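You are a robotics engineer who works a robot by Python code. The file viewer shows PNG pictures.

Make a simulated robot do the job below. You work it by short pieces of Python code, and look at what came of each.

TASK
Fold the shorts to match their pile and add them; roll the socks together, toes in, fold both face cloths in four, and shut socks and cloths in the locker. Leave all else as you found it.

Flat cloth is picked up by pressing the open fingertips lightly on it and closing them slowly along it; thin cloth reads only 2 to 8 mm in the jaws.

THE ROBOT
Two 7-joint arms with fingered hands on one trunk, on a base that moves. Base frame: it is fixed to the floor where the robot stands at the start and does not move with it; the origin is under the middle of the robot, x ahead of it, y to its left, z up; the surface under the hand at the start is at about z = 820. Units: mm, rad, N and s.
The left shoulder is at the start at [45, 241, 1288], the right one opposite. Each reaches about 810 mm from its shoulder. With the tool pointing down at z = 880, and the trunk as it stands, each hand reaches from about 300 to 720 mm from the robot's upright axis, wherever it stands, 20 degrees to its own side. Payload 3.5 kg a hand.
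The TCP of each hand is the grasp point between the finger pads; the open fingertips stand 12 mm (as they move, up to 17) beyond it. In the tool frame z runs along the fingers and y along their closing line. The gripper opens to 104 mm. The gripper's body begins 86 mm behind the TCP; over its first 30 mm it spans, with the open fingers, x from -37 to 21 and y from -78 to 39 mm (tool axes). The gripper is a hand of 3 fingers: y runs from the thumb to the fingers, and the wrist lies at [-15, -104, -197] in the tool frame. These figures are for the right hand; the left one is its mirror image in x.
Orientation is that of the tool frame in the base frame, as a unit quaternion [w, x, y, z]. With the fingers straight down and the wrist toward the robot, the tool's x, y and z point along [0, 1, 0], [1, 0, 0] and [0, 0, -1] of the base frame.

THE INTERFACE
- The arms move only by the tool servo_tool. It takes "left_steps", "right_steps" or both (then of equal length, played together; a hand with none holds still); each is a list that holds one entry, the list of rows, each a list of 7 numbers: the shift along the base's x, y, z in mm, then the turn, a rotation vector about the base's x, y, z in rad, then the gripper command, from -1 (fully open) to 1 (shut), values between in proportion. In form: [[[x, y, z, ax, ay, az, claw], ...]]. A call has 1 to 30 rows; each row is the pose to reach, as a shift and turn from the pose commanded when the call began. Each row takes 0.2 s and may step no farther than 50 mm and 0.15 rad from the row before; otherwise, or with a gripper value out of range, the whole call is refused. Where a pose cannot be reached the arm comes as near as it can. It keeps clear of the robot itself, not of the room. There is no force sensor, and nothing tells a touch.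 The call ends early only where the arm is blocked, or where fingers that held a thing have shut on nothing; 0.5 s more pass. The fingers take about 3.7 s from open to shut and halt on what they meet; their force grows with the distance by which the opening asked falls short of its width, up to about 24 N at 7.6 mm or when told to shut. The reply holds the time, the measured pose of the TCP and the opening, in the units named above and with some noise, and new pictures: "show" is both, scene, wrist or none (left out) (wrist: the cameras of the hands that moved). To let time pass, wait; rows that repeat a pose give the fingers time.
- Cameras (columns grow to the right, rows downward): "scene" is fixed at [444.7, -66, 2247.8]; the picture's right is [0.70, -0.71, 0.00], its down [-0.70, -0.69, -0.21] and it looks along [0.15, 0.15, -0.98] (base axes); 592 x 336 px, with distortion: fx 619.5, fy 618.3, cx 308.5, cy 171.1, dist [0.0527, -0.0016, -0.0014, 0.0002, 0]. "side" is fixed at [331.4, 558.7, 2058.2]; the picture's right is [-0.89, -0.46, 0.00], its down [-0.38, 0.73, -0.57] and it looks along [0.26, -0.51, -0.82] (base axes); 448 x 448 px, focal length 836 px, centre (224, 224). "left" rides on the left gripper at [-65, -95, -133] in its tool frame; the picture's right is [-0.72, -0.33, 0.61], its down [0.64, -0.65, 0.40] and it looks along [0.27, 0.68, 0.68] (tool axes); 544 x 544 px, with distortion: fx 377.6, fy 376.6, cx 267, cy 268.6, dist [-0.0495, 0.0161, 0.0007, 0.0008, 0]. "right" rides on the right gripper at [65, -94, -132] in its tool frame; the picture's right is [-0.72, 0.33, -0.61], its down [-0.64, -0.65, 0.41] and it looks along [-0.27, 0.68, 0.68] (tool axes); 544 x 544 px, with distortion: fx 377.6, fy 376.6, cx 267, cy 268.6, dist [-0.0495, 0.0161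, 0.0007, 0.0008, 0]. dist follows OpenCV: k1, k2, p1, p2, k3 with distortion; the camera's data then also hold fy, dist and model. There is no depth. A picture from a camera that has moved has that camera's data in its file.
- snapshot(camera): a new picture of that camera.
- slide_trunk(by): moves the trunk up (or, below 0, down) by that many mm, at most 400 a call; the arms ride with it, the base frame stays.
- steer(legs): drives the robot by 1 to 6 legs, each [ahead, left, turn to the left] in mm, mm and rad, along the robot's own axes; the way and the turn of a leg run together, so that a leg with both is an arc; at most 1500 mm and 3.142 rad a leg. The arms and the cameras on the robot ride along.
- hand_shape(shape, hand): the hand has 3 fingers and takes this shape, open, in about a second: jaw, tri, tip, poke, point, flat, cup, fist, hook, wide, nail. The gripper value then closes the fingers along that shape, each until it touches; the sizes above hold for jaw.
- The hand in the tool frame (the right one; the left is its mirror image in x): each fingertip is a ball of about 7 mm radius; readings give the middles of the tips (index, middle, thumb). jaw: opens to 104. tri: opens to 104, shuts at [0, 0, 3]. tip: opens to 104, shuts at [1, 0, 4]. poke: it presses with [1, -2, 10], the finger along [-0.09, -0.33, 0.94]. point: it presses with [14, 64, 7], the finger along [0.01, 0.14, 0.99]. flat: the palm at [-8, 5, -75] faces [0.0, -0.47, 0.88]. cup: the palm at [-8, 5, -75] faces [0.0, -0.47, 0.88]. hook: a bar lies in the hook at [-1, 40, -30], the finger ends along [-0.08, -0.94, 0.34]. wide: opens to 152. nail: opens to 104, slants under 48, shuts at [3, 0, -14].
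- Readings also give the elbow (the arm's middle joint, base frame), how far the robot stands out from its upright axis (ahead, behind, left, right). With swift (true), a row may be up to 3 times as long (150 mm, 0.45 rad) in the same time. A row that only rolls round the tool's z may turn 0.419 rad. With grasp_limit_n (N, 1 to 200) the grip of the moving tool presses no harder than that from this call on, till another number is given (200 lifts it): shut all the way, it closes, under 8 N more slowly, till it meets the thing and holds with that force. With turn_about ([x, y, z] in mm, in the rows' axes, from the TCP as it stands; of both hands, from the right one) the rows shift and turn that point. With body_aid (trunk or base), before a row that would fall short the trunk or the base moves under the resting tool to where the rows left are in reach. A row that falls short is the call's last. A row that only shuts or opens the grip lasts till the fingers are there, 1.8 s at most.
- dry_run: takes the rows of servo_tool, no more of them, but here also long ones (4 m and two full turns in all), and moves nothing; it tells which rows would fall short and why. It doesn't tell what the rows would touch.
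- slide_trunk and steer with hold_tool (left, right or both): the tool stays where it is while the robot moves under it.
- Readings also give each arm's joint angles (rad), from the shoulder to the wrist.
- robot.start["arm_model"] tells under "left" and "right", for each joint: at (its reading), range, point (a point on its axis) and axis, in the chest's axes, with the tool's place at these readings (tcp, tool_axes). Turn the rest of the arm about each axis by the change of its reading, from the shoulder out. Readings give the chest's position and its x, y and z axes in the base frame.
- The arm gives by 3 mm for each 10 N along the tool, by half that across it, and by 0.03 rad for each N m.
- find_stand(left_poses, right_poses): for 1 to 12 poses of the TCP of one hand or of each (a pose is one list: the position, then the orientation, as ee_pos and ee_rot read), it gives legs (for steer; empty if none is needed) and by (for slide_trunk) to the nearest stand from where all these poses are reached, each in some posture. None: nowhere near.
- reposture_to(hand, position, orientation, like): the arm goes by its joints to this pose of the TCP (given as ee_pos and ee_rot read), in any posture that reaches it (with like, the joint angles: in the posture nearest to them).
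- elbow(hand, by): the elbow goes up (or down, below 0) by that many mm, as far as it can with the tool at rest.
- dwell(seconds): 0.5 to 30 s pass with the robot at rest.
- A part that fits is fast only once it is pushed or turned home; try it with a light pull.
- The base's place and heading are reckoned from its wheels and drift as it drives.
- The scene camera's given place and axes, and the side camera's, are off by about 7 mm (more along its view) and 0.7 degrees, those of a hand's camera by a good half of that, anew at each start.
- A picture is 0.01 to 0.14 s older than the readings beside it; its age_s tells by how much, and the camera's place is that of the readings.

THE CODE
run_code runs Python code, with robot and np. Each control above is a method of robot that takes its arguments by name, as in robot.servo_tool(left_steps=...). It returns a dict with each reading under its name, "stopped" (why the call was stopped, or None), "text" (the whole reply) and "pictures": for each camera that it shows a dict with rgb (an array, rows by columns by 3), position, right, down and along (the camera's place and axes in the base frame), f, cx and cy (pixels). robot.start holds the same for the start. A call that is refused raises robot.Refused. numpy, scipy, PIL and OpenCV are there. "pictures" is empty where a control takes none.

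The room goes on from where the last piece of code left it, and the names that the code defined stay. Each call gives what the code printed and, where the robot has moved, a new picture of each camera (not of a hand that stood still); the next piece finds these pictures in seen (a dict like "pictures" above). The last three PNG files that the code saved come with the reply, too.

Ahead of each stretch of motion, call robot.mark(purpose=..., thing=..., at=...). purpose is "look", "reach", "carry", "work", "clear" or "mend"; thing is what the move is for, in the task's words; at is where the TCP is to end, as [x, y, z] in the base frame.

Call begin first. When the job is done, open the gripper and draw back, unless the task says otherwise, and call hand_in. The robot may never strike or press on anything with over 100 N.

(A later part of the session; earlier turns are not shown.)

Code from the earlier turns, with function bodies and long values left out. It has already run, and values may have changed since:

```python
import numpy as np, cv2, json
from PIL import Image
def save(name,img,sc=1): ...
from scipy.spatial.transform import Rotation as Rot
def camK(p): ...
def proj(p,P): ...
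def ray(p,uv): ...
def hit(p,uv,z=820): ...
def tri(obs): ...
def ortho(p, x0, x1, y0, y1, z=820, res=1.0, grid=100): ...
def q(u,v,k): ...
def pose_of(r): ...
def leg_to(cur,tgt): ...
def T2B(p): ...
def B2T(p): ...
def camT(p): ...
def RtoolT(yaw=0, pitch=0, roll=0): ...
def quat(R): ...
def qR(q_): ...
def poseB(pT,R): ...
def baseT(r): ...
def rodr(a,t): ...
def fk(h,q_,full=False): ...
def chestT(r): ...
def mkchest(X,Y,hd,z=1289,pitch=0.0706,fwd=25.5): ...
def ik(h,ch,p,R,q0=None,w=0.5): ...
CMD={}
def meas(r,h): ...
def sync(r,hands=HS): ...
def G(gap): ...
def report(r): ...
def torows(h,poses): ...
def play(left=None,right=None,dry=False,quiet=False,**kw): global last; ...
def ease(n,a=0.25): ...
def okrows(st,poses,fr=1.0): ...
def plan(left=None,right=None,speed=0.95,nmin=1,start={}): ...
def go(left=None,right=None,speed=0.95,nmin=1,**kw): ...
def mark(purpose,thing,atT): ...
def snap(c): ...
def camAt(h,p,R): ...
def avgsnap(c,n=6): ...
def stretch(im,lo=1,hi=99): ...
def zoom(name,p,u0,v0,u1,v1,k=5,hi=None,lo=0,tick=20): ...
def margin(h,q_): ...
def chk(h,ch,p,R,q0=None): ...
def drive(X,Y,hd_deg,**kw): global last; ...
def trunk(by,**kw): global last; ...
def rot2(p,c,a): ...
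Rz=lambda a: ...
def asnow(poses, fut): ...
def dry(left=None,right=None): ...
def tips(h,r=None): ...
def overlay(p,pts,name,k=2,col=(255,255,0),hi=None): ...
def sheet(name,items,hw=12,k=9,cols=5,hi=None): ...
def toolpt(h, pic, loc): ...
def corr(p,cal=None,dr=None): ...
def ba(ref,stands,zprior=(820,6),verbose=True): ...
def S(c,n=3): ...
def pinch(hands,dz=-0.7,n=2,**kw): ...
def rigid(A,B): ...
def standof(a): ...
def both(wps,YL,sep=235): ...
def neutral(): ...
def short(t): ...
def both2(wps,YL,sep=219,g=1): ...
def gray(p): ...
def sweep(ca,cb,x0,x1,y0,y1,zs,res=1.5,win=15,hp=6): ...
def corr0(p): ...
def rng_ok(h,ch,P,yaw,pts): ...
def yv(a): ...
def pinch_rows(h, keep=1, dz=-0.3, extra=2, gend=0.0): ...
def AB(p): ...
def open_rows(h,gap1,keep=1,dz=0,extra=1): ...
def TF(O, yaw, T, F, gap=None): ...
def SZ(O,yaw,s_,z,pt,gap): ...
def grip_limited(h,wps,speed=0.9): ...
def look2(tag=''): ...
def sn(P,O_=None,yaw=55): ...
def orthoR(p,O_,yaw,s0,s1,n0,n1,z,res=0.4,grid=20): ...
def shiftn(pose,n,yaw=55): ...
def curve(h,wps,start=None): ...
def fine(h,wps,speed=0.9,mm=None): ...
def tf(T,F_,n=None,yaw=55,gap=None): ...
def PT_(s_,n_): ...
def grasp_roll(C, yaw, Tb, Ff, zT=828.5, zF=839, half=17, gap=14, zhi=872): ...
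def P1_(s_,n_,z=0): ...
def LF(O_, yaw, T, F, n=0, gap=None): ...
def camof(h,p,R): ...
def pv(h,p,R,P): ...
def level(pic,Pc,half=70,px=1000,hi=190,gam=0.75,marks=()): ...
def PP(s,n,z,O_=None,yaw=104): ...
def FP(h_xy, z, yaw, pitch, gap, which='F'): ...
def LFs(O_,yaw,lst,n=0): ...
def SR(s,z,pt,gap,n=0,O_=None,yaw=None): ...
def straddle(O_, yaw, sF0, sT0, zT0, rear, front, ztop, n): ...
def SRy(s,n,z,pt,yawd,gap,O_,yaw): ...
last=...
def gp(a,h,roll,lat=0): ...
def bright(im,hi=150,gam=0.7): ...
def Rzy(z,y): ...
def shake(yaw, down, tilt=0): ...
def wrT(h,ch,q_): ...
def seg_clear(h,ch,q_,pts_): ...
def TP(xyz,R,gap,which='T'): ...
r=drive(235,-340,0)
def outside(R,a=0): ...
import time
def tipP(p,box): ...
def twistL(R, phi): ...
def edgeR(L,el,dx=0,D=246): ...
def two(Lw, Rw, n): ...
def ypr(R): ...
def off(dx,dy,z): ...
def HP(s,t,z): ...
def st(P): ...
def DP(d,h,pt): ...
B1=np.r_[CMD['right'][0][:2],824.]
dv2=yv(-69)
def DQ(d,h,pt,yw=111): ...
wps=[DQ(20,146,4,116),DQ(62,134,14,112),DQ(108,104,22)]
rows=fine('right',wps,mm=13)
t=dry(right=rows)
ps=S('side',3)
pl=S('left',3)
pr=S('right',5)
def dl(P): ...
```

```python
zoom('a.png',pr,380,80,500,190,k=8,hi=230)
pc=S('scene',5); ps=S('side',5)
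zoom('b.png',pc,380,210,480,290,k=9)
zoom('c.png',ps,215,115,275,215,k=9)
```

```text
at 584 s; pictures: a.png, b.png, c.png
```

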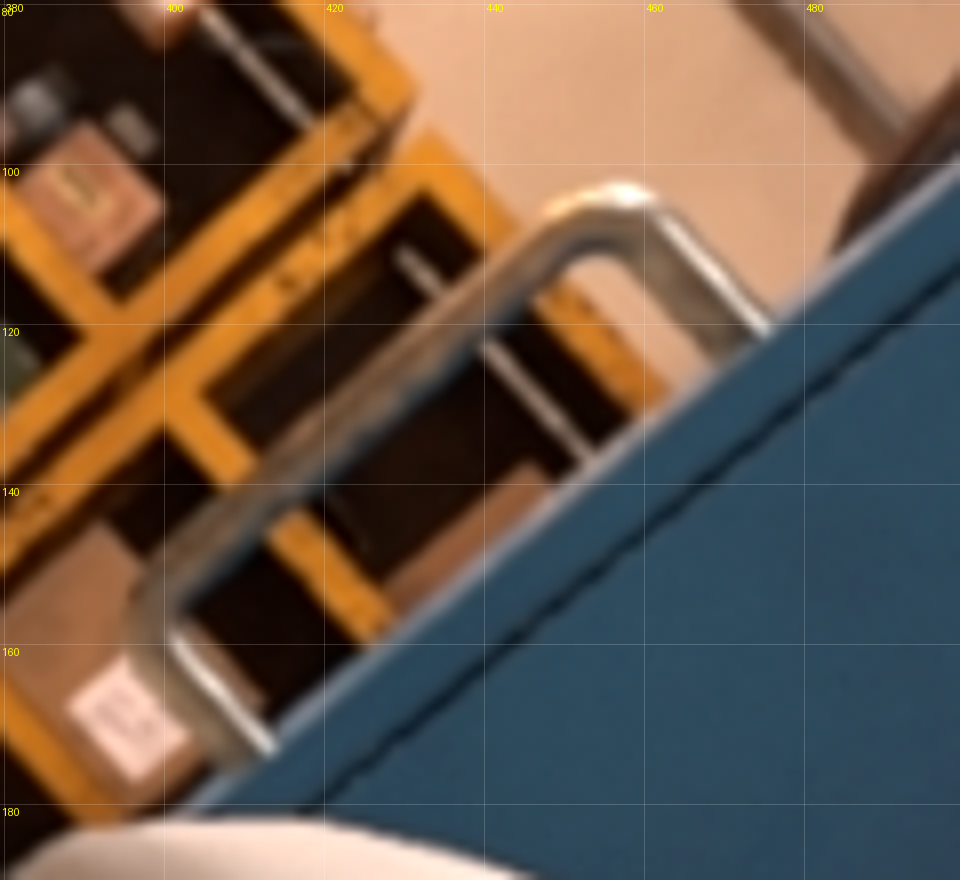

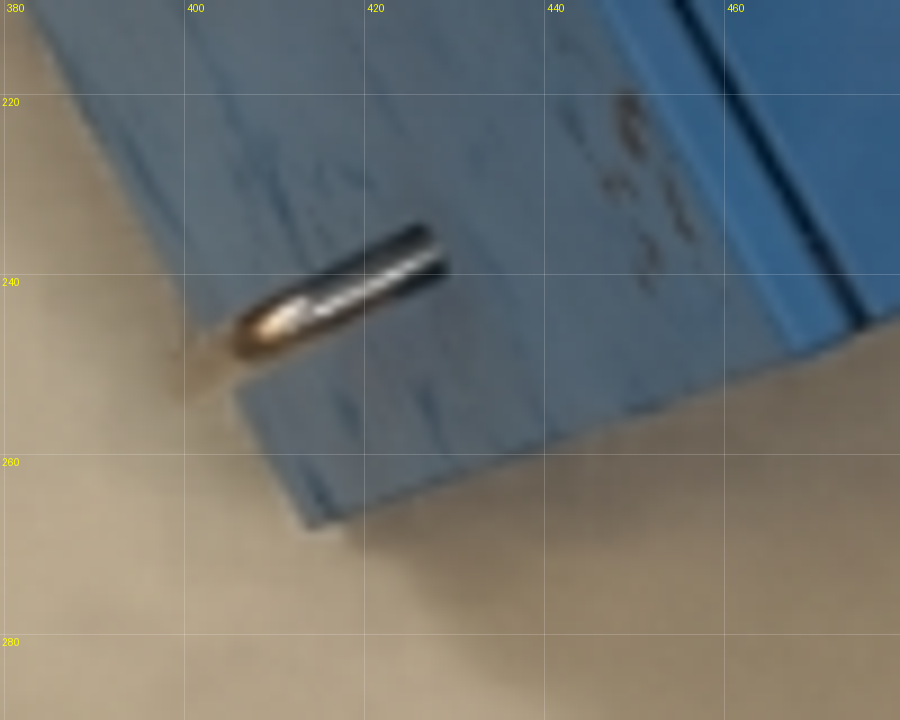

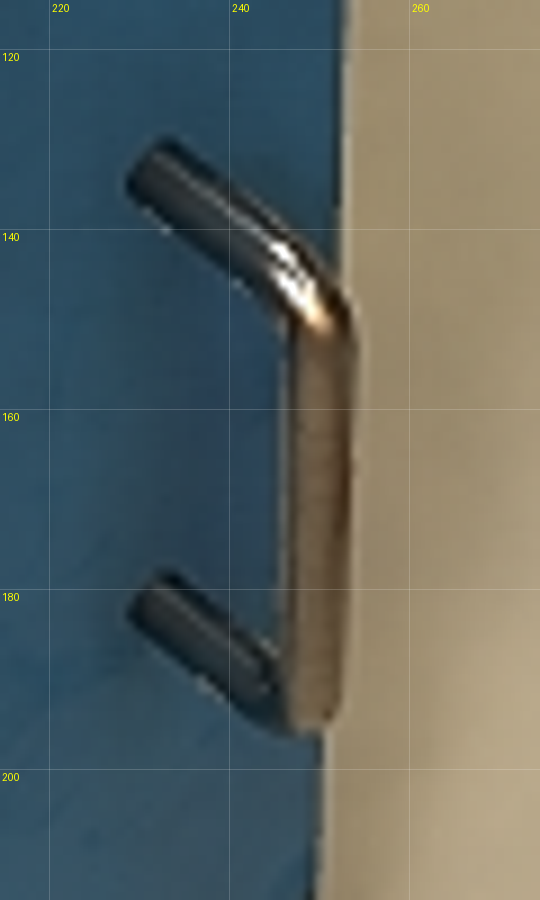

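```python
def ray(p,uv):
    C=np.array(corr(p)['position']); P=hit(p,uv,C[2]-100); d=(P-C)
    # hit() may lie behind the camera for rays that rise
    if d@np.array(corr(p)['along'])<0: d=-d
    return C,d/np.linalg.norm(d)
def onY(p,uv,Y): C,d=ray(p,uv); return C+d*(Y-C[1])/d[1]
def onX(p,uv,X): C,d=ray(p,uv); return C+d*(X-C[0])/d[0]
for uv in [(456,104),(396,157.5)]: print('bar',onY(pr,uv,120).round(0))
for uv in [(490,108),(410,177)]: print('door edge',onY(pr,uv,70).round(0))
print('fixed cams',tri([(pc,(406,247.5)),(ps,(250,147.5))]),tri([(pc,(427,237.5)),(ps,(231,132.5))]))
print('door BR',tri([(pc,(414,268)),(ps,(250.5,227))]),'door TR',tri([(pc,(467.5,249)),(ps,(256,12))]))
def shakeL(az,down,tilt=0):
    z=np.array([np.cos(np.radians(az))*np.cos(np.radians(down)),np.sin(np.radians(az))*np.cos(np.radians(down)),-np.sin(np.radians(down))])
    y=np.array([-np.sin(np.radians(az)),np.cos(np.radians(az)),0]); R=Rzy(z,y)
    return Rot.from_rotvec(z*np.radians(tilt)).as_matrix()@R
HG=np.array([692,527.]); H0=np.array([646,120.])
def HB(a,P=None):
    v=(H0 if P is None else np.array(P,float))-HG; c,s=np.cos(np.radians(-a)),np.sin(np.radians(-a)); return HG+[c*v[0]-s*v[1],s*v[0]+c*v[1]]
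ql=np.array(last['left_joint angles'])
for bx,by in [(-30,-280),(0,-330),(-60,-230)]:
    ch2=mkchest(bx,by,0,1188,0.142,52); q_=np.array([0.3,0.8,-0.5,2.0,-1.0,-0.4,1.0]); print('base',bx,by)
    for a,az in [(0,-5),(15,-8),(30,-10),(45,-10),(60,-10),(75,-12),(90,-18),(100,-28)]:
        q_,s=chk('left',ch2,np.r_[HB(a),1112],shakeL(az,15),q_); print('  ',a,HB(a).round(0),s[:66],wrT('left',ch2,q_))
```

```text
Traceback (most recent call last):
  File "code223", line 2, in ray
    C=np.array(corr(p)['position']); P=hit(p,uv,C[2]-100); d=(P-C)
                                       ~~~^^^^^^^^^^^^^^^
  File "code2", line 25, in hit
    c,v=ray(p,uv); return c+v*(z-c[2])/v[2]
        ~~~^^^^^^
  File "code223", line 2, in ray
    C=np.array(corr(p)['position']); P=hit(p,uv,C[2]-100); d=(P-C)
                                       ~~~^^^^^^^^^^^^^^^
  File "code2", line 25, in hit
    c,v=ray(p,uv); return c+v*(z-c[2])/v[2]
        ~~~^^^^^^
RecursionError: maximum recursion depth exceeded
at 584 s; pictures: none, as the robot has not moved
```

```python
def ray(p,uv):
    K,d,R,c=camK(p)
    n=cv2.undistortPoints(np.array([[uv]],float),K,d)[0,0]
    v=R.T@np.array([n[0],n[1],1]); return c,v/np.linalg.norm(v)
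print('check',hit(pr,(104,363),823).round(0))
def onY(p,uv,Y): C,d=ray(p,uv); return C+d*(Y-C[1])/d[1]
def onX(p,uv,X): C,d=ray(p,uv); return C+d*(X-C[0])/d[0]
for uv in [(456,104),(396,157.5)]: print('bar',onY(pr,uv,120).round(0))
for uv in [(490,108),(410,177)]: print('door edge',onY(pr,uv,70).round(0))
print('fixed cams',tri([(pc,(406,247.5)),(ps,(250,147.5))]),tri([(pc,(427,237.5)),(ps,(231,132.5))]))
print('door BR',tri([(pc,(414,268)),(ps,(250.5,227))]),'door TR',tri([(pc,(467.5,249)),(ps,(256,12))]))
def shakeL(az,down,tilt=0):
    z=np.array([np.cos(np.radians(az))*np.cos(np.radians(down)),np.sin(np.radians(az))*np.cos(np.radians(down)),-np.sin(np.radians(down))])
    y=np.array([-np.sin(np.radians(az)),np.cos(np.radians(az)),0]); R=Rzy(z,y)
    return Rot.from_rotvec(z*np.radians(tilt)).as_matrix()@R
HG=np.array([692,527.]); H0=np.array([646,120.])
def HB(a,P=None):
    v=(H0 if P is None else np.array(P,float))-HG; c_,s_=np.cos(np.radians(-a)),np.sin(np.radians(-a)); return HG+[c_*v[0]-s_*v[1],s_*v[0]+c_*v[1]]
for bx,by in [(-30,-280),(0,-330),(-60,-230)]:
    ch2=mkchest(bx,by,0,1188,0.142,52); q_=np.array([0.3,0.8,-0.5,2.0,-1.0,-0.4,1.0]); print('base',bx,by)
    for a,az in [(0,-5),(15,-8),(30,-10),(45,-10),(60,-10),(75,-12),(90,-18),(100,-28)]:
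        q_,s_=chk('left',ch2,np.r_[HB(a),1112],shakeL(az,15),q_); print('  ',a,HB(a).round(0),s_[:66],wrT('left',ch2,q_))
```

```text
check [ 652. -350.  823.]
bar [ 646.  120. 1152.]
bar [ 647.  120. 1042.]
door edge [ 683.   70. 1167.]
door edge [ 684.   70. 1037.]
fixed cams (array([ 637.89279972,  100.08598789, 1180.36232785]), [5.0, 5.0]) (array([ 678.11879682,   98.97936119, 1177.36098747]), [4.0, 4.0])
door BR (array([678.73159375,  54.88384999, 904.0819032 ]), [0.7, 0.7]) door TR (array([ 679.97119538,   57.35721613, 1366.31679985]), [3.5, 3.5])
base -30 -280
   0 [646. 120.] l e=0 m=0.52 q=[ 0.77  0.12  0.13  1.78 -0.43 -1.12  1.72] elb=[ 2 (array([240.,   1., 959.]), array([ 443.,   33., 1148.]))
   15 [542. 146.] l e=0 m=0.31 q=[ 0.51  0.22  0.28  2.2  -0.16 -1.28  1.58] elb=[ 1 (array([174.,  33., 922.]), array([ 335.,   69., 1148.]))
   30 [449. 198.] l e=0 m=0.10 q=[ 0.29  0.31  0.64  2.41  0.23 -1.33  1.47] elb=[ 1 (array([106.,  69., 909.]), array([ 239.,  129., 1148.]))
   45 [372. 272.] l e=0 m=0.15 q=[ 0.15  0.37  1.06  2.37  0.64 -1.32  1.3 ] elb=[   (array([ 57.,  93., 913.]), array([ 162.,  203., 1148.]))
   60 [317. 363.] l e=0 m=0.43 q=[ 0.1   0.5   1.34  2.09  0.93 -1.3   1.05] elb=[   (array([ 38., 129., 933.]), array([ 107.,  294., 1148.]))
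   75 [287. 466.] l e=0 m=0.72 q=[ 0.11  0.73  1.46  1.59  1.11 -1.28  0.75] elb=[   (array([ 39., 184., 980.]), array([  75.,  404., 1148.]))
   90 [285. 573.] l e=0 m=0.49 q=[ 0.28  1.25  1.43  0.53  1.27 -1.24  0.14] elb=[ 4 (array([  55.,  256., 1119.]), array([  68.,  534., 1148.]))
   100 [299. 643.] l e=81 m=0.16 q=[ 0.54  1.41  1.19  0.2   1.3  -1.2  -0.05] elb=[  (array([  60.,  262., 1168.]), array([  78.,  541., 1153.]))
base 0 -330
   0 [646. 120.] l e=0 m=0.65 q=[ 0.69  0.25  0.21  1.86 -0.26 -1.14  1.68] elb=[ 2 (array([248.,  -9., 952.]), array([ 443.,   33., 1148.]))
   15 [542. 146.] l e=0 m=0.29 q=[ 0.43  0.34  0.44  2.22  0.04 -1.26  1.57] elb=[ 1 (array([175.,  23., 923.]), array([ 335.,   69., 1148.]))
   30 [449. 198.] l e=0 m=0.16 q=[ 0.2   0.39  0.84  2.35  0.45 -1.28  1.42] elb=[   (array([107.,  46., 916.]), array([ 239.,  129., 1148.]))
   45 [372. 272.] l e=0 m=0.28 q=[ 0.09  0.44  1.22  2.23  0.82 -1.28  1.19] elb=[   (array([ 67.,  65., 924.]), array([ 162.,  203., 1148.]))
   60 [317. 363.] l e=0 m=0.62 q=[ 0.05  0.59  1.44  1.89  1.05 -1.28  0.92] elb=[   (array([ 55., 103., 951.]), array([ 107.,  294., 1148.]))
   75 [287. 466.] l e=0 m=0.73 q=[ 0.06  0.87  1.55  1.31  1.19 -1.28  0.58] elb=[   (array([  59.,  160., 1013.]), array([  75.,  404., 1148.]))
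   90 [285. 573.] l e=34 m=0.16 q=[ 0.2   1.42  1.62  0.2   1.22 -1.19 -0.04] elb=[  (array([  71.,  213., 1167.]), array([  71.,  492., 1150.]))
   100 [299. 643.] l e=121 m=0.16 q=[ 0.32  1.42  1.46  0.2   1.25 -1.17 -0.05] elb=[ (array([  78.,  213., 1169.]), array([  83.,  492., 1155.]))
base -60 -230
   0 [646. 120.] l e=0 m=0.41 q=[ 0.84  0.01  0.07  1.66 -0.59 -1.09  1.79] elb=[ 2 (array([227.,  14., 972.]), array([ 443.,   33., 1148.]))
   15 [542. 146.] l e=0 m=0.38 q=[ 0.59  0.1   0.15  2.14 -0.35 -1.26  1.62] elb=[ 2 (array([166.,  44., 927.]), array([ 335.,   69., 1148.]))
   30 [449. 198.] l e=0 m=0.09 q=[ 0.37  0.21  0.43  2.42 -0.   -1.36  1.51] elb=[ 1 (array([104.,  86., 907.]), array([ 239.,  129., 1148.]))
   45 [372. 272.] l e=0 m=0.04 q=[ 0.21  0.3   0.85  2.47  0.43 -1.36  1.38] elb=[   (array([ 49., 121., 906.]), array([ 162.,  203., 1148.]))
   60 [317. 363.] l e=0 m=0.26 q=[ 0.14  0.41  1.2   2.25  0.78 -1.32  1.17] elb=[   (array([ 22., 157., 920.]), array([ 107.,  294., 1148.]))
   75 [287. 466.] l e=0 m=0.69 q=[ 0.15  0.62  1.36  1.83  1.01 -1.29  0.89] elb=[   (array([ 20., 209., 956.]), array([  75.,  404., 1148.]))
   90 [285. 573.] l e=0 m=0.74 q=[ 0.26  0.98  1.37  1.08  1.19 -1.26  0.45] elb=[   (array([  35.,  277., 1043.]), array([  68.,  534., 1148.]))
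   100 [299. 643.] l e=43 m=0.16 q=[ 0.76  1.38  0.95  0.2   1.32 -1.22 -0.05] elb=[  (array([  45.,  311., 1167.]), array([  76.,  589., 1151.]))
at 584 s; pictures: none, as the robot has not moved
```

```python
pl1=plan(right=[((700,-372,1000),RtoolT(100,15,0),1.0),((715,-420,1065),RtoolT(60,15,0),1.0)],left=[((630,-110,960),RtoolT(0,30,-20),G(40))],nmin=10)
t=dry(**pl1); print(t); assert 'short' not in t
mark('carry','purple face cloth',(715,-420,1065))
play(**pl1,quiet=True)
mark('reach','locker door',(590,120,1097))
r=drive(-35,-250,0); STAND=9; CMD['right'][2]=1.0
print(r['stopped'],r['stands out'])
pl=S('left',3); pr=S('right',2)
save('a.png',np.hstack([pl['rgb'],pr['rgb']]),1.5)
```

```text
left hand would fall short: row 6, 7, 8, 9, 10 (row 6: joint 4 at its end (1 is at the shoulder); short by 8.0 mm and 0.052 rad; the last pose is in reach with the trunk moved by 50.0 mm; with body_aid the robo
Traceback (most recent call last):
  File "code226", line 2, in <module>
    t=dry(**pl1); print(t); assert 'short' not in t
                                   ^^^^^^^^^^^^^^^^
AssertionError
at 584 s; pictures: scene, side
```

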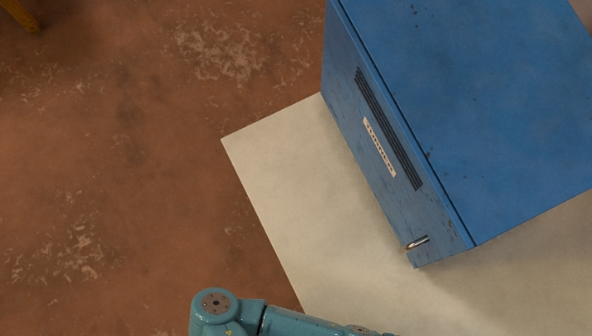

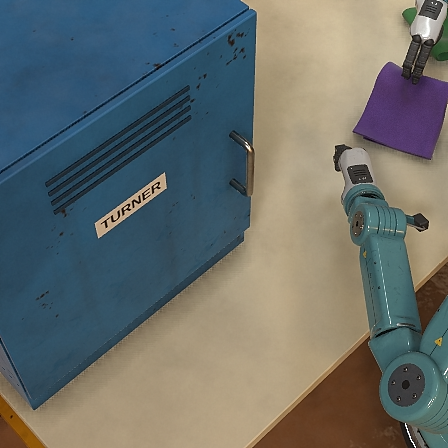

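```python
pl1=plan(right=[((700,-372,1000),RtoolT(100,15,0),1.0),((715,-420,1065),RtoolT(60,15,0),1.0)],left=[((735,-90,965),RtoolT(0,30,-20),G(40))],nmin=10)
t=dry(**pl1); print(t); assert 'short' not in t
mark('carry','purple face cloth',(715,-420,1065))
play(**pl1,quiet=True)
mark('reach','locker door',(590,120,1097))
r=drive(-35,-250,0); STAND=9; CMD['right'][2]=1.0
print(r['stopped'],r['stands out'])
pl=S('left',3); pr=S('right',2)
save('a.png',np.hstack([pl['rgb'],pr['rgb']]),1.5)
```

```text
every row is in reach
leg [-266.882   84.095    0.002]
L [474.1  -6.4 964.9] ypr [  0.3  29.9 -20. ] err [0. 0. 0.] gap 38.6 q [ 0.1   0.75 -0.04  2.3   0.52 -0.85  0.65] elb [ 63. 193. 964.]
R [ 454.7 -337.1 1065.5] ypr [60.5 15.1 -0.2] err [0. 0. 0.] gap 0.8 q [ 1.97  0.92 -1.73  2.05  1.63 -0.63  0.12] elb [ 247. -716. 1233.]
t 589.0 base [ -28.686 -255.03     0.001] chest [  24.8 -252.8 1188.9]
None [540.0, 240.0, 520.0, 530.0]
at 592 s; pictures: scene, right, left, side, a.png
```

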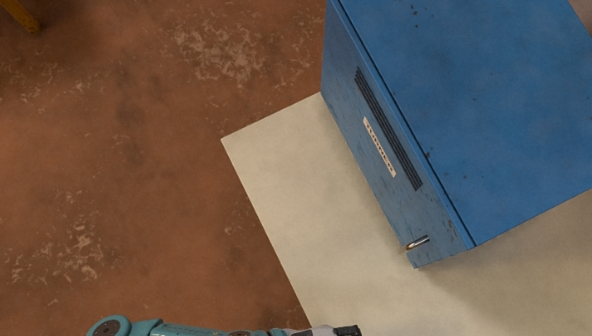

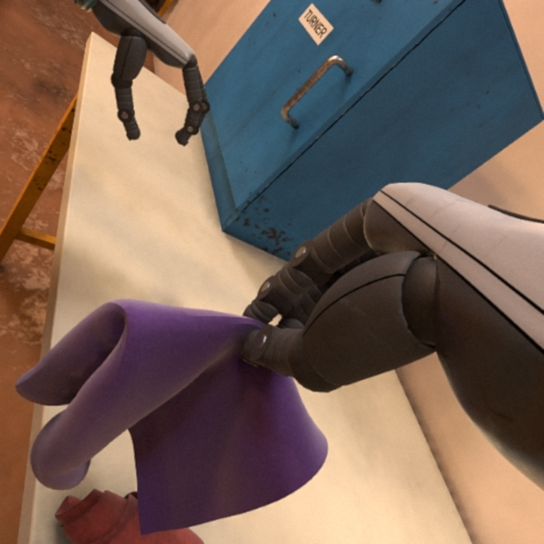

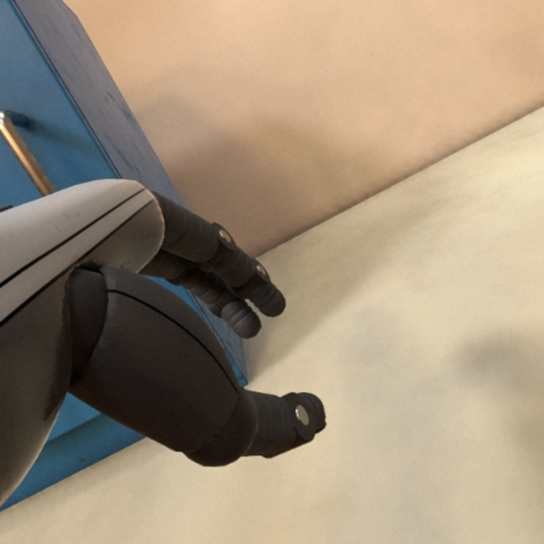

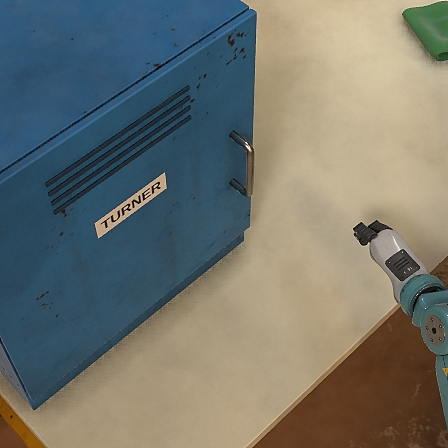

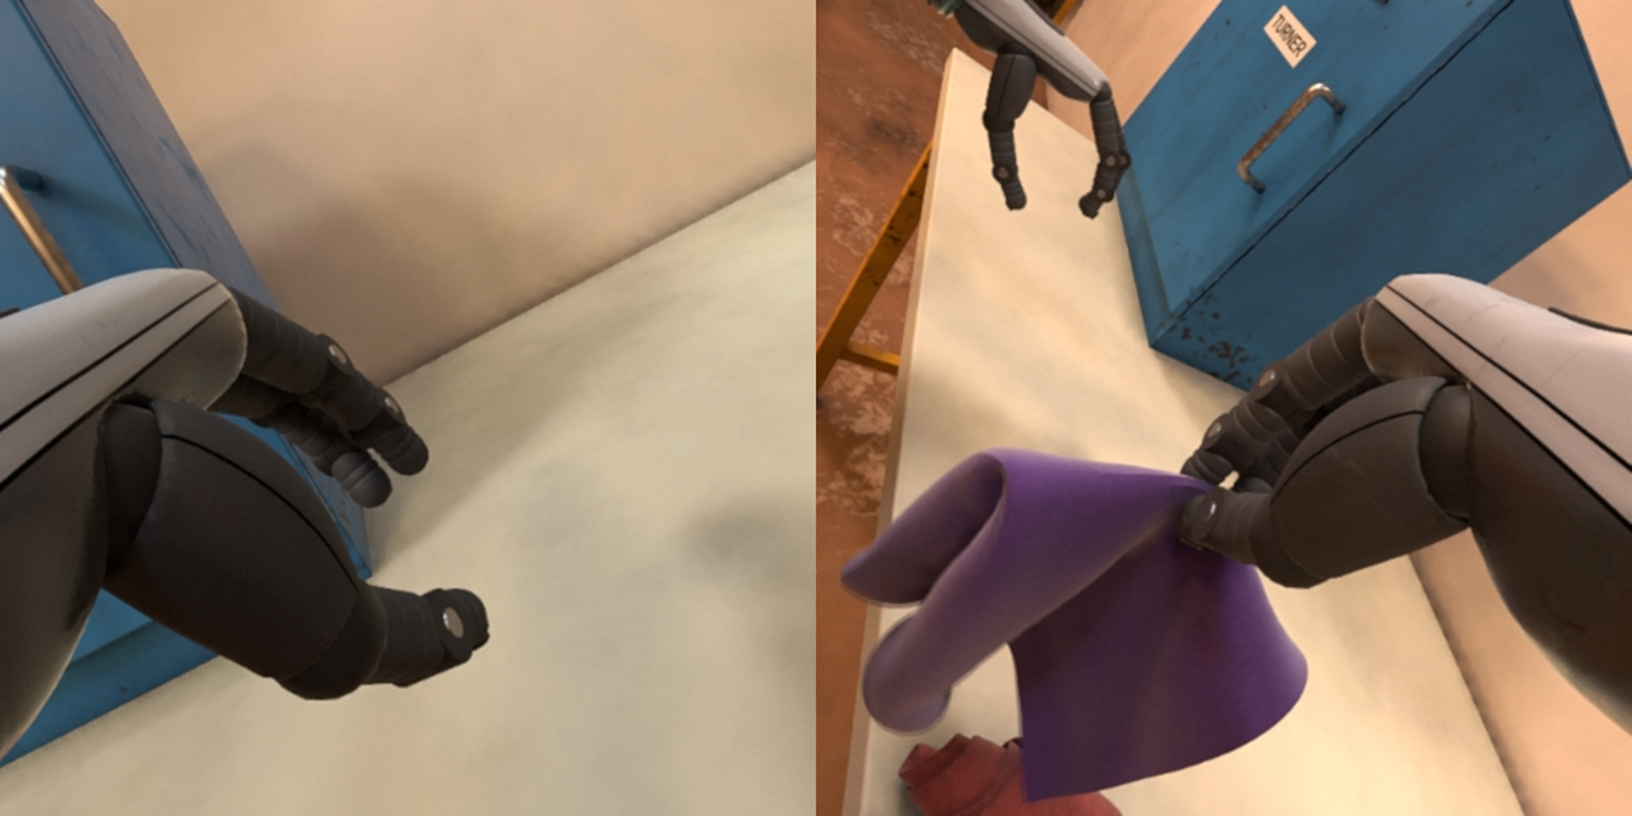

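```python
print(tri([(pl,(1.5,116)),(pr,(335,57))]), tri([(pl,(24,120)),(pr,(349,72))]))
pl1=plan(left=[((530,75,1050),shakeL(0,35,30),G(44)),((575,122,1100),shakeL(-3,15),G(44))],nmin=10)
t=dry(**pl1); print(t); assert 'short' not in t
mark('reach','locker door handle',(575,122,1100))
play(**pl1)
plA=S('left',3); prA=S('right',3)
save('a.png',np.hstack([plA['rgb'],prA['rgb']]),1.5)
```

```text
(array([ 652.35328482,  111.8494025 , 1154.04742314]), [2.7, 2.7]) (array([ 686.66032162,  111.30699863, 1154.49555731]), [2.4, 2.4])
every row is in reach
L [ 574.8  122.1 1099.7] ypr [ 87.   -0.3 -75.2] err [-0.2  0.1 -0.3] gap 42.1 q [ 0.56  0.21  0.    2.1  -0.47 -1.32  1.86] elb [189.  51. 928.]
R [ 454.5 -337.  1065.3] ypr [60.5 15.1 -0.1] err [-0.3  0.1 -0.2] gap 0.8 q [ 1.97  0.92 -1.73  2.05  1.63 -0.63  0.12] elb [ 246. -715. 1234.]
t 595.5 base [ -29.13  -254.974    0.001] chest [  24.6 -252.8 1189.2]
at 596 s; pictures: scene, left, side, a.png
```

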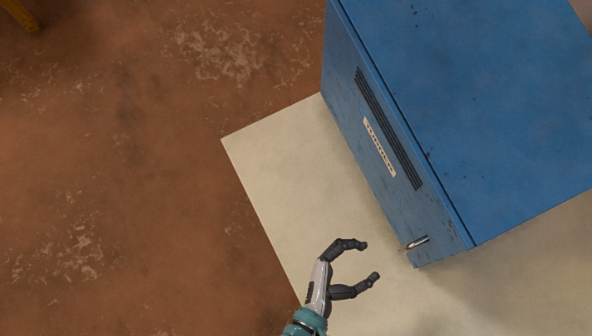

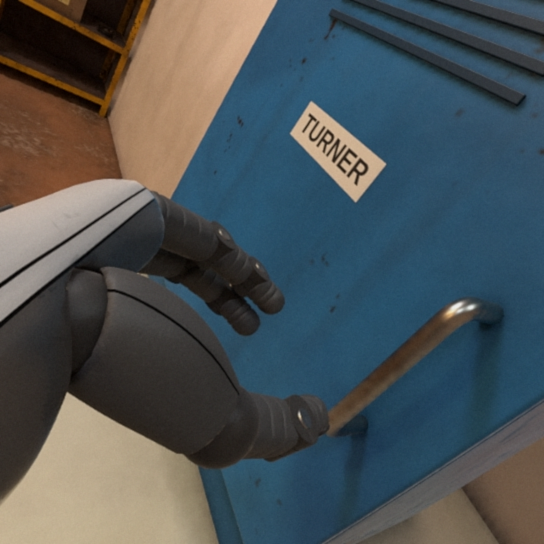

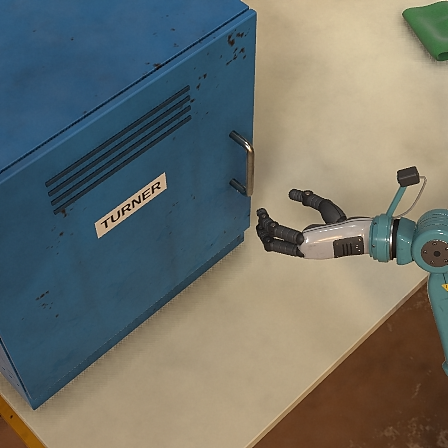

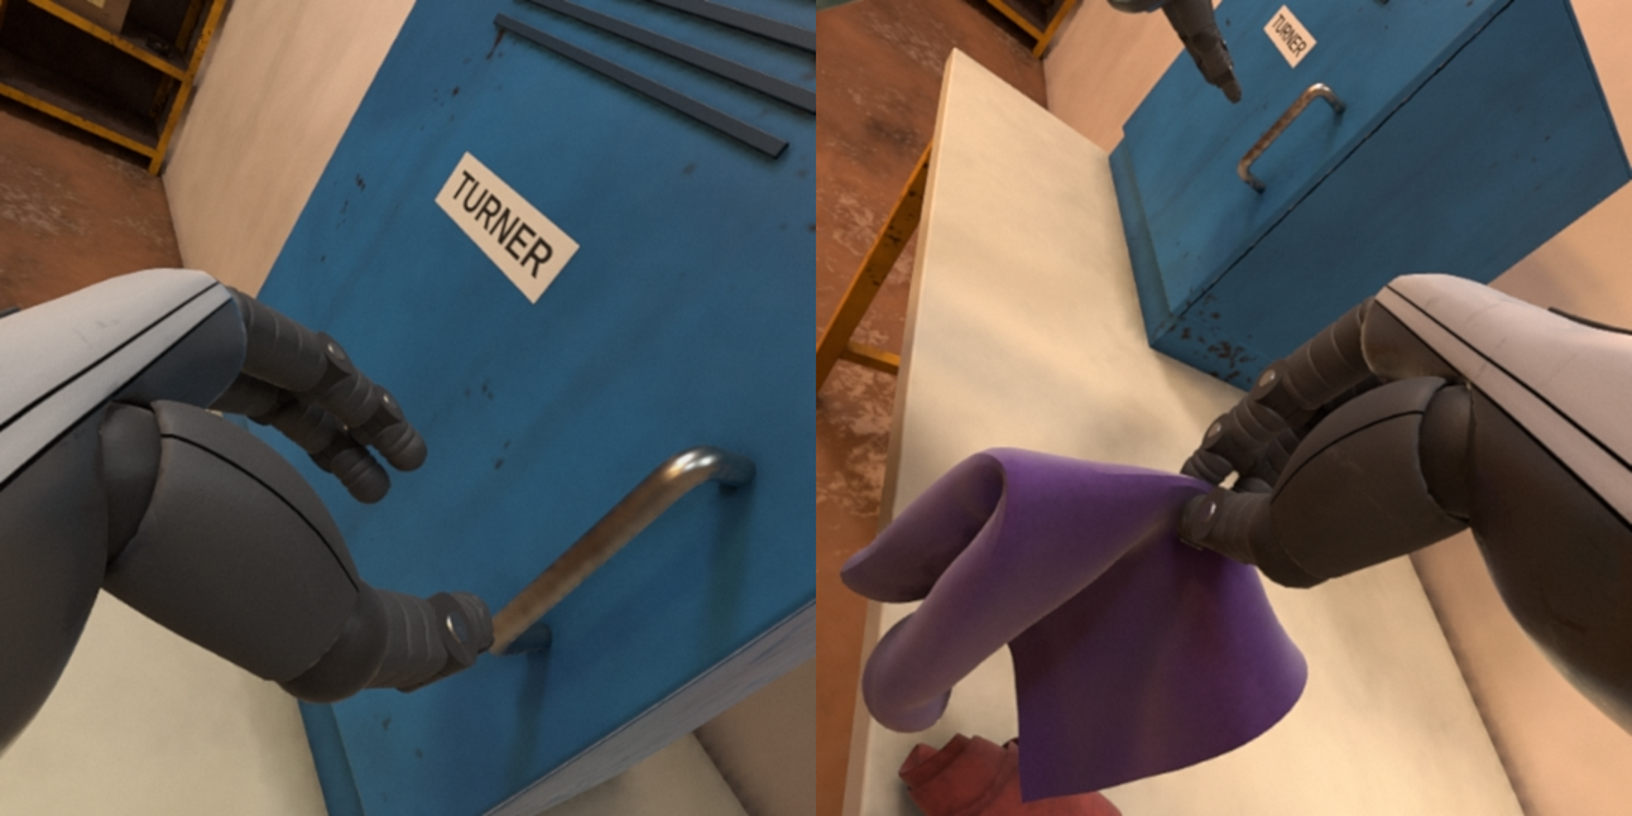

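```python
import inspect
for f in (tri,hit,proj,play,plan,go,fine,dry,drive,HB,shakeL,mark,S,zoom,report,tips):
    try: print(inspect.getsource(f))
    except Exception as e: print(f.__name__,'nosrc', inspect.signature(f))
print(CMD)
report()
```

```text
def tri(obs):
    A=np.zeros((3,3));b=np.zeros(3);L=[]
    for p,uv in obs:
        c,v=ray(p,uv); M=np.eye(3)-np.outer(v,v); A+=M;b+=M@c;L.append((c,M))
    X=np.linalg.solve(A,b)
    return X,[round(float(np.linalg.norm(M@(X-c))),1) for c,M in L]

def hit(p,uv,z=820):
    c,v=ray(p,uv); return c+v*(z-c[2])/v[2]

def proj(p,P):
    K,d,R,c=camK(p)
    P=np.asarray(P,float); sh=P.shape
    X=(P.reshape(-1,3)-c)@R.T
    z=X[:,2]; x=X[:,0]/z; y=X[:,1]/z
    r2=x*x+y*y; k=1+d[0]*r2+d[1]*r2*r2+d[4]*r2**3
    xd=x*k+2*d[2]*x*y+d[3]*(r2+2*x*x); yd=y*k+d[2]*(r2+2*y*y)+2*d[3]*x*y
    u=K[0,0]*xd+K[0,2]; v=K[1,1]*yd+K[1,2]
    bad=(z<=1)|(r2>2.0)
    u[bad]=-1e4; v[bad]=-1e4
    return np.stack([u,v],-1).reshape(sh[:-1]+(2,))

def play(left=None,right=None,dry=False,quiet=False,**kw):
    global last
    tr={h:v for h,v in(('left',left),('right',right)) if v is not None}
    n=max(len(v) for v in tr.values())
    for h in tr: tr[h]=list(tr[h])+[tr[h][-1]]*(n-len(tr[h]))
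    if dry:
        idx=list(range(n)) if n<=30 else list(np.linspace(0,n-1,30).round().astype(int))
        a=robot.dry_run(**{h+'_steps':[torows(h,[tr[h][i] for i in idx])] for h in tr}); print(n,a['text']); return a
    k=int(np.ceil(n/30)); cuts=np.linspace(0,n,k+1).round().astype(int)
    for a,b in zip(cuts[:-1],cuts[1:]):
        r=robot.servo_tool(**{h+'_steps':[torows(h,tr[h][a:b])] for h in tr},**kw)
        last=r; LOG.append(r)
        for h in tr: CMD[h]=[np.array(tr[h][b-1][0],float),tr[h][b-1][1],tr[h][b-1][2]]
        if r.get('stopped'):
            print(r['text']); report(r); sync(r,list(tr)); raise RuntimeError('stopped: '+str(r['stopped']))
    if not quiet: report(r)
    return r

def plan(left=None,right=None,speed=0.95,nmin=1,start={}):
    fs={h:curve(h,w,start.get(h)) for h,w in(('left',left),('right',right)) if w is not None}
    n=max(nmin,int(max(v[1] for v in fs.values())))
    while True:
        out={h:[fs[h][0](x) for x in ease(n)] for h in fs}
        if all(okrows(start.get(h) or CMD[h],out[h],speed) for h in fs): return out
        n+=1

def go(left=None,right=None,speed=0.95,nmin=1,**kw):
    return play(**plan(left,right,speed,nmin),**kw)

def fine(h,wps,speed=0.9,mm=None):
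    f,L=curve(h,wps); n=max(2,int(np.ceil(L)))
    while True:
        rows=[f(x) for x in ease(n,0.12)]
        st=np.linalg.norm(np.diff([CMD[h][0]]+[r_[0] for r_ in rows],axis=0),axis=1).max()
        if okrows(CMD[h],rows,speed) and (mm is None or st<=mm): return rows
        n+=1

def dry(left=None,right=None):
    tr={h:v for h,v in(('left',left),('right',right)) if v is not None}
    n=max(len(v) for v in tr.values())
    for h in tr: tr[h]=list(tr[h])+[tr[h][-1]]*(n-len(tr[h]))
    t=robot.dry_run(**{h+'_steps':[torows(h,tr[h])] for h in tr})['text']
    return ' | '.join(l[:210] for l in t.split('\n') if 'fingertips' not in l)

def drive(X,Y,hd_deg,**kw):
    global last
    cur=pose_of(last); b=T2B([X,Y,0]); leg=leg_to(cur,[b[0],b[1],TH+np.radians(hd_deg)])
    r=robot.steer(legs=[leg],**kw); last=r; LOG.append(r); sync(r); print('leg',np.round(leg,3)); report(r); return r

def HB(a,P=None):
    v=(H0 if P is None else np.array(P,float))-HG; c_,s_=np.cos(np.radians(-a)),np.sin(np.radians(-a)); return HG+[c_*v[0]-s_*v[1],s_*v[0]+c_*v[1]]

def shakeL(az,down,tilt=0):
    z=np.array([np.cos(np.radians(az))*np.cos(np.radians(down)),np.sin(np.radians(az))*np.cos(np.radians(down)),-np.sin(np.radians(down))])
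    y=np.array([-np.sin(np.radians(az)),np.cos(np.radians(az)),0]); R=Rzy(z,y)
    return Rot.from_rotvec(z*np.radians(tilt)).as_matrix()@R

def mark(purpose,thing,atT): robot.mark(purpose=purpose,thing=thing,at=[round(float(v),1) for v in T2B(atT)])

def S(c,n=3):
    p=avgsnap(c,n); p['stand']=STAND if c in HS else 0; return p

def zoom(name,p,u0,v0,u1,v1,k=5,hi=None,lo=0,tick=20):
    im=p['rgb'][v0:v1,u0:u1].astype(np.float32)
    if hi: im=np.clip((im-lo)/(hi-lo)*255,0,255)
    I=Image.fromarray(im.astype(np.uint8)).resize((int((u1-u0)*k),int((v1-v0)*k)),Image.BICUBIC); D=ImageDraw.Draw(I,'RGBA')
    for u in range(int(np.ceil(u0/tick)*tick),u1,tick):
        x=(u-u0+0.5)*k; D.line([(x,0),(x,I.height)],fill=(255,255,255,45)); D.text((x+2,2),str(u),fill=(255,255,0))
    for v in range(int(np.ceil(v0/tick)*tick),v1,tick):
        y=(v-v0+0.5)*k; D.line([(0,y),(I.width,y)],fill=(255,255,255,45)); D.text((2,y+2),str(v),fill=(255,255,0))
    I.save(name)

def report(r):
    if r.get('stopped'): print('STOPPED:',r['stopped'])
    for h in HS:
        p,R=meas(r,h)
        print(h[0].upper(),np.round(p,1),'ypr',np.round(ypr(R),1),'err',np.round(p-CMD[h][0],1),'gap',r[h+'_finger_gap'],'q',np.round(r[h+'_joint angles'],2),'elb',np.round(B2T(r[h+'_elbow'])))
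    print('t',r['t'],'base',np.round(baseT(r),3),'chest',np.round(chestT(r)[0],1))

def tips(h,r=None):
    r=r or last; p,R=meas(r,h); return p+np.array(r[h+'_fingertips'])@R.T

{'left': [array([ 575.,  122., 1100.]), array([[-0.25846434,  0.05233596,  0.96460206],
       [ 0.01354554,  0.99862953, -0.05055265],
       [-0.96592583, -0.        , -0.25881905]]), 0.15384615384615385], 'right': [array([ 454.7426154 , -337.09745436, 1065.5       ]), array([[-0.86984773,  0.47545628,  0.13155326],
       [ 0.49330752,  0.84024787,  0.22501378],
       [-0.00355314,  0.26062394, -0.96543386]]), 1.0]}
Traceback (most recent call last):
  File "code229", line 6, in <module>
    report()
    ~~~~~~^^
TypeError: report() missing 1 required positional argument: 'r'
at 596 s; pictures: none, as the robot has not moved
```

```python
report(last)
print(tips('left').round(1))
print('top',tri([(plA,(461,305)),(prA,(335,57))]))
print('root',tri([(plA,(492,314)),(prA,(349,72))]))
pL=S('left',3); pR=S('right',3)
Image.fromarray(bright(pL['rgb'],200)).resize((1088,1088),Image.BICUBIC).save('a.png')
Image.fromarray(bright(pR['rgb'],200)).resize((1088,1088),Image.BICUBIC).save('b.png')
sc=S('scene',3); Image.fromarray(sc['rgb']).resize((1184,672),Image.BICUBIC).save('c.png')
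```

```text
L [ 574.8  122.1 1099.7] ypr [ 87.   -0.3 -75.2] err [-0.2  0.1 -0.3] gap 42.1 q [ 0.56  0.21  0.    2.1  -0.47 -1.32  1.86] elb [189.  51. 928.]
R [ 454.5 -337.  1065.3] ypr [60.5 15.1 -0.1] err [-0.3  0.1 -0.2] gap 0.8 q [ 1.97  0.92 -1.73  2.05  1.63 -0.63  0.12] elb [ 246. -715. 1234.]
t 595.5 base [ -29.13  -254.974    0.001] chest [  24.6 -252.8 1189.2]
[[ 581.6  151.  1104.7]
 [ 577.1  151.8 1087.9]
 [ 576.4   91.4 1099.3]]
top (array([ 650.97561565,  106.23358498, 1153.3554105 ]), [1.5, 1.5])
root (array([ 683.44957821,  103.66490194, 1154.54686344]), [2.0, 2.0])
at 596 s; pictures: a.png, b.png, c.png
```

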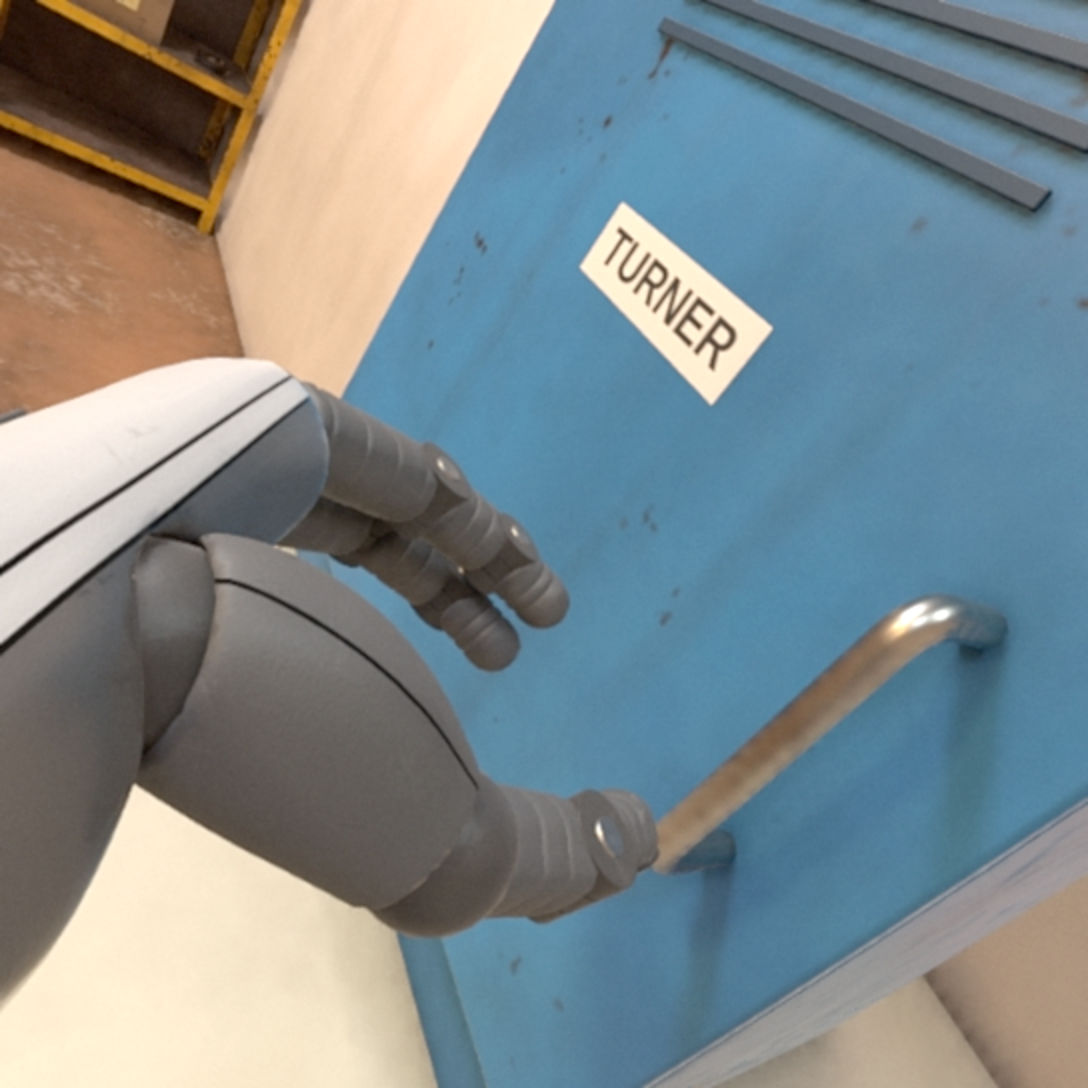

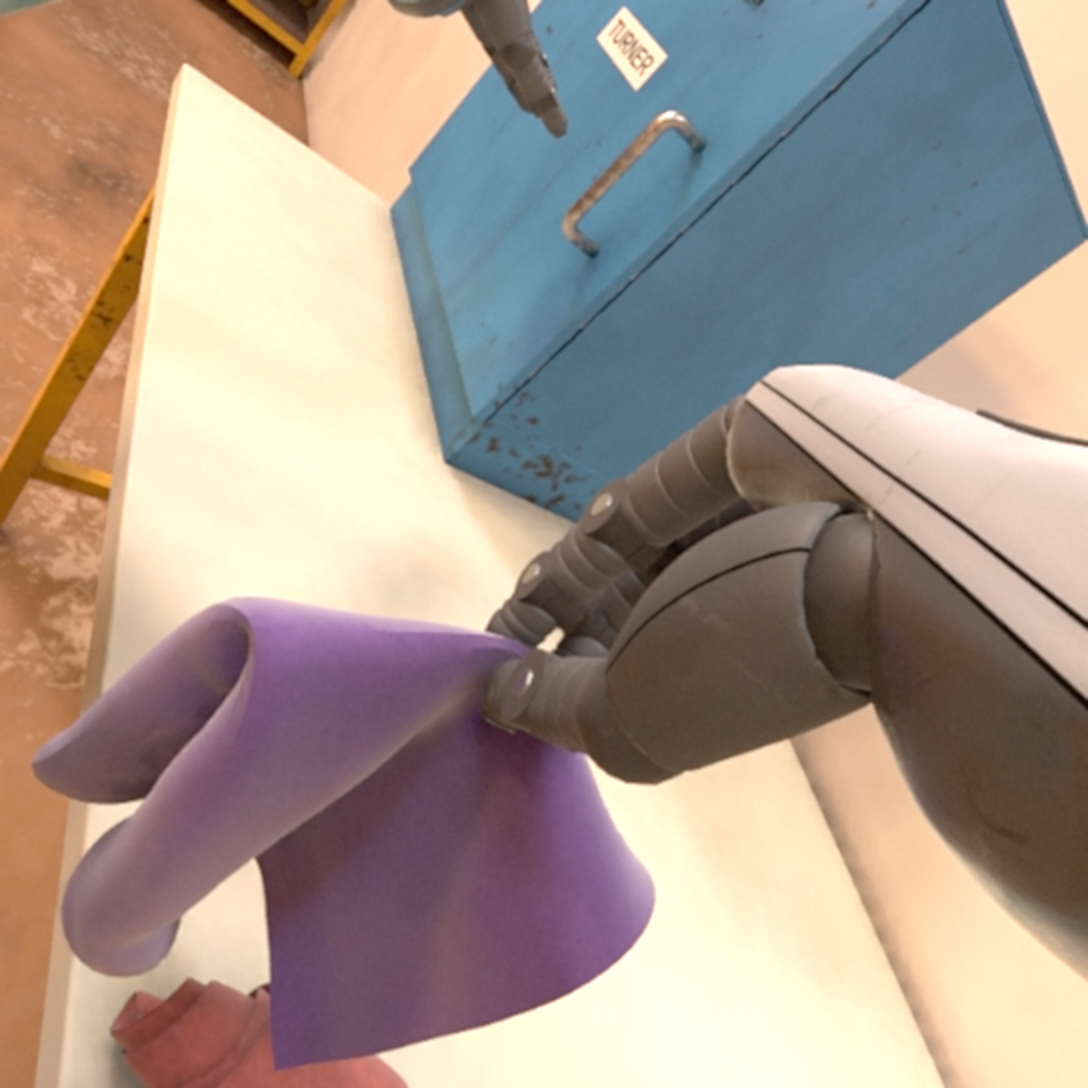

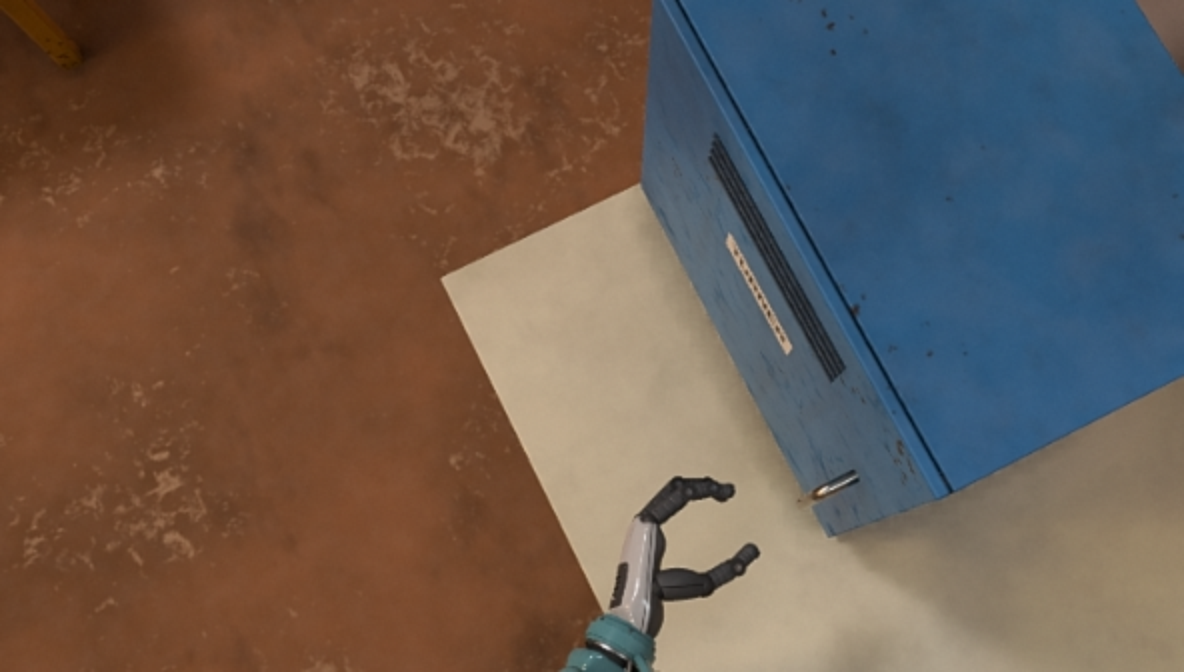

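```python
def plane(p,a,b):
    c,v=ray(p,a); _,w=ray(p,b); n=np.cross(v,w); return c,n/np.linalg.norm(n)
c1,n1=plane(pL,(445,321),(345,412)); c2,n2=plane(pR,(326,66),(292,101))
for z in (1050,1100,1150):
    A=np.array([n1[:2],n2[:2]]); b=np.array([n1@c1-n1[2]*z,n2@c2-n2[2]*z]); print(z,np.linalg.solve(A,b).round(1))
print(c1.round(),n1.round(2),c2.round(),n2.round(2))
for X in (645,650,655): print(X,onX(pL,(445,321),X).round(1),onX(pL,(345,412),X).round(1),onX(pR,(326,66),X).round(1),onX(pR,(292,101),X).round(1))
print('bottom root',tri([(pL,(362,425)),(pR,(296,124))]))
zoom('a.png',pL,300,270,544,460,5,200); zoom('b.png',pR,250,30,400,160,7,200)
```

```text
1050 [645.9 102.2]
1100 [647.6 103.5]
1150 [649.2 104.7]
[ 460.   33. 1197.] [-0.36  0.93 -0.01] [ 336. -414. 1168.] [-0.86  0.52  0.02]
645 [ 645.   103.  1145.3] [ 645.   102.1 1066.3] [ 645.    98.1 1136. ] [ 645.   100.1 1069.6]
650 [ 650.   104.9 1143.9] [ 650.   103.9 1062.7] [ 650.   106.4 1135.5] [ 650.   108.4 1068. ]
655 [ 655.   106.8 1142.5] [ 655.   105.8 1059.2] [ 655.   114.7 1134.9] [ 655.   116.7 1066.4]
bottom root (array([ 679.77850233,  101.61447037, 1047.81992698]), [0.8, 0.8])
at 596 s; pictures: a.png, b.png
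```

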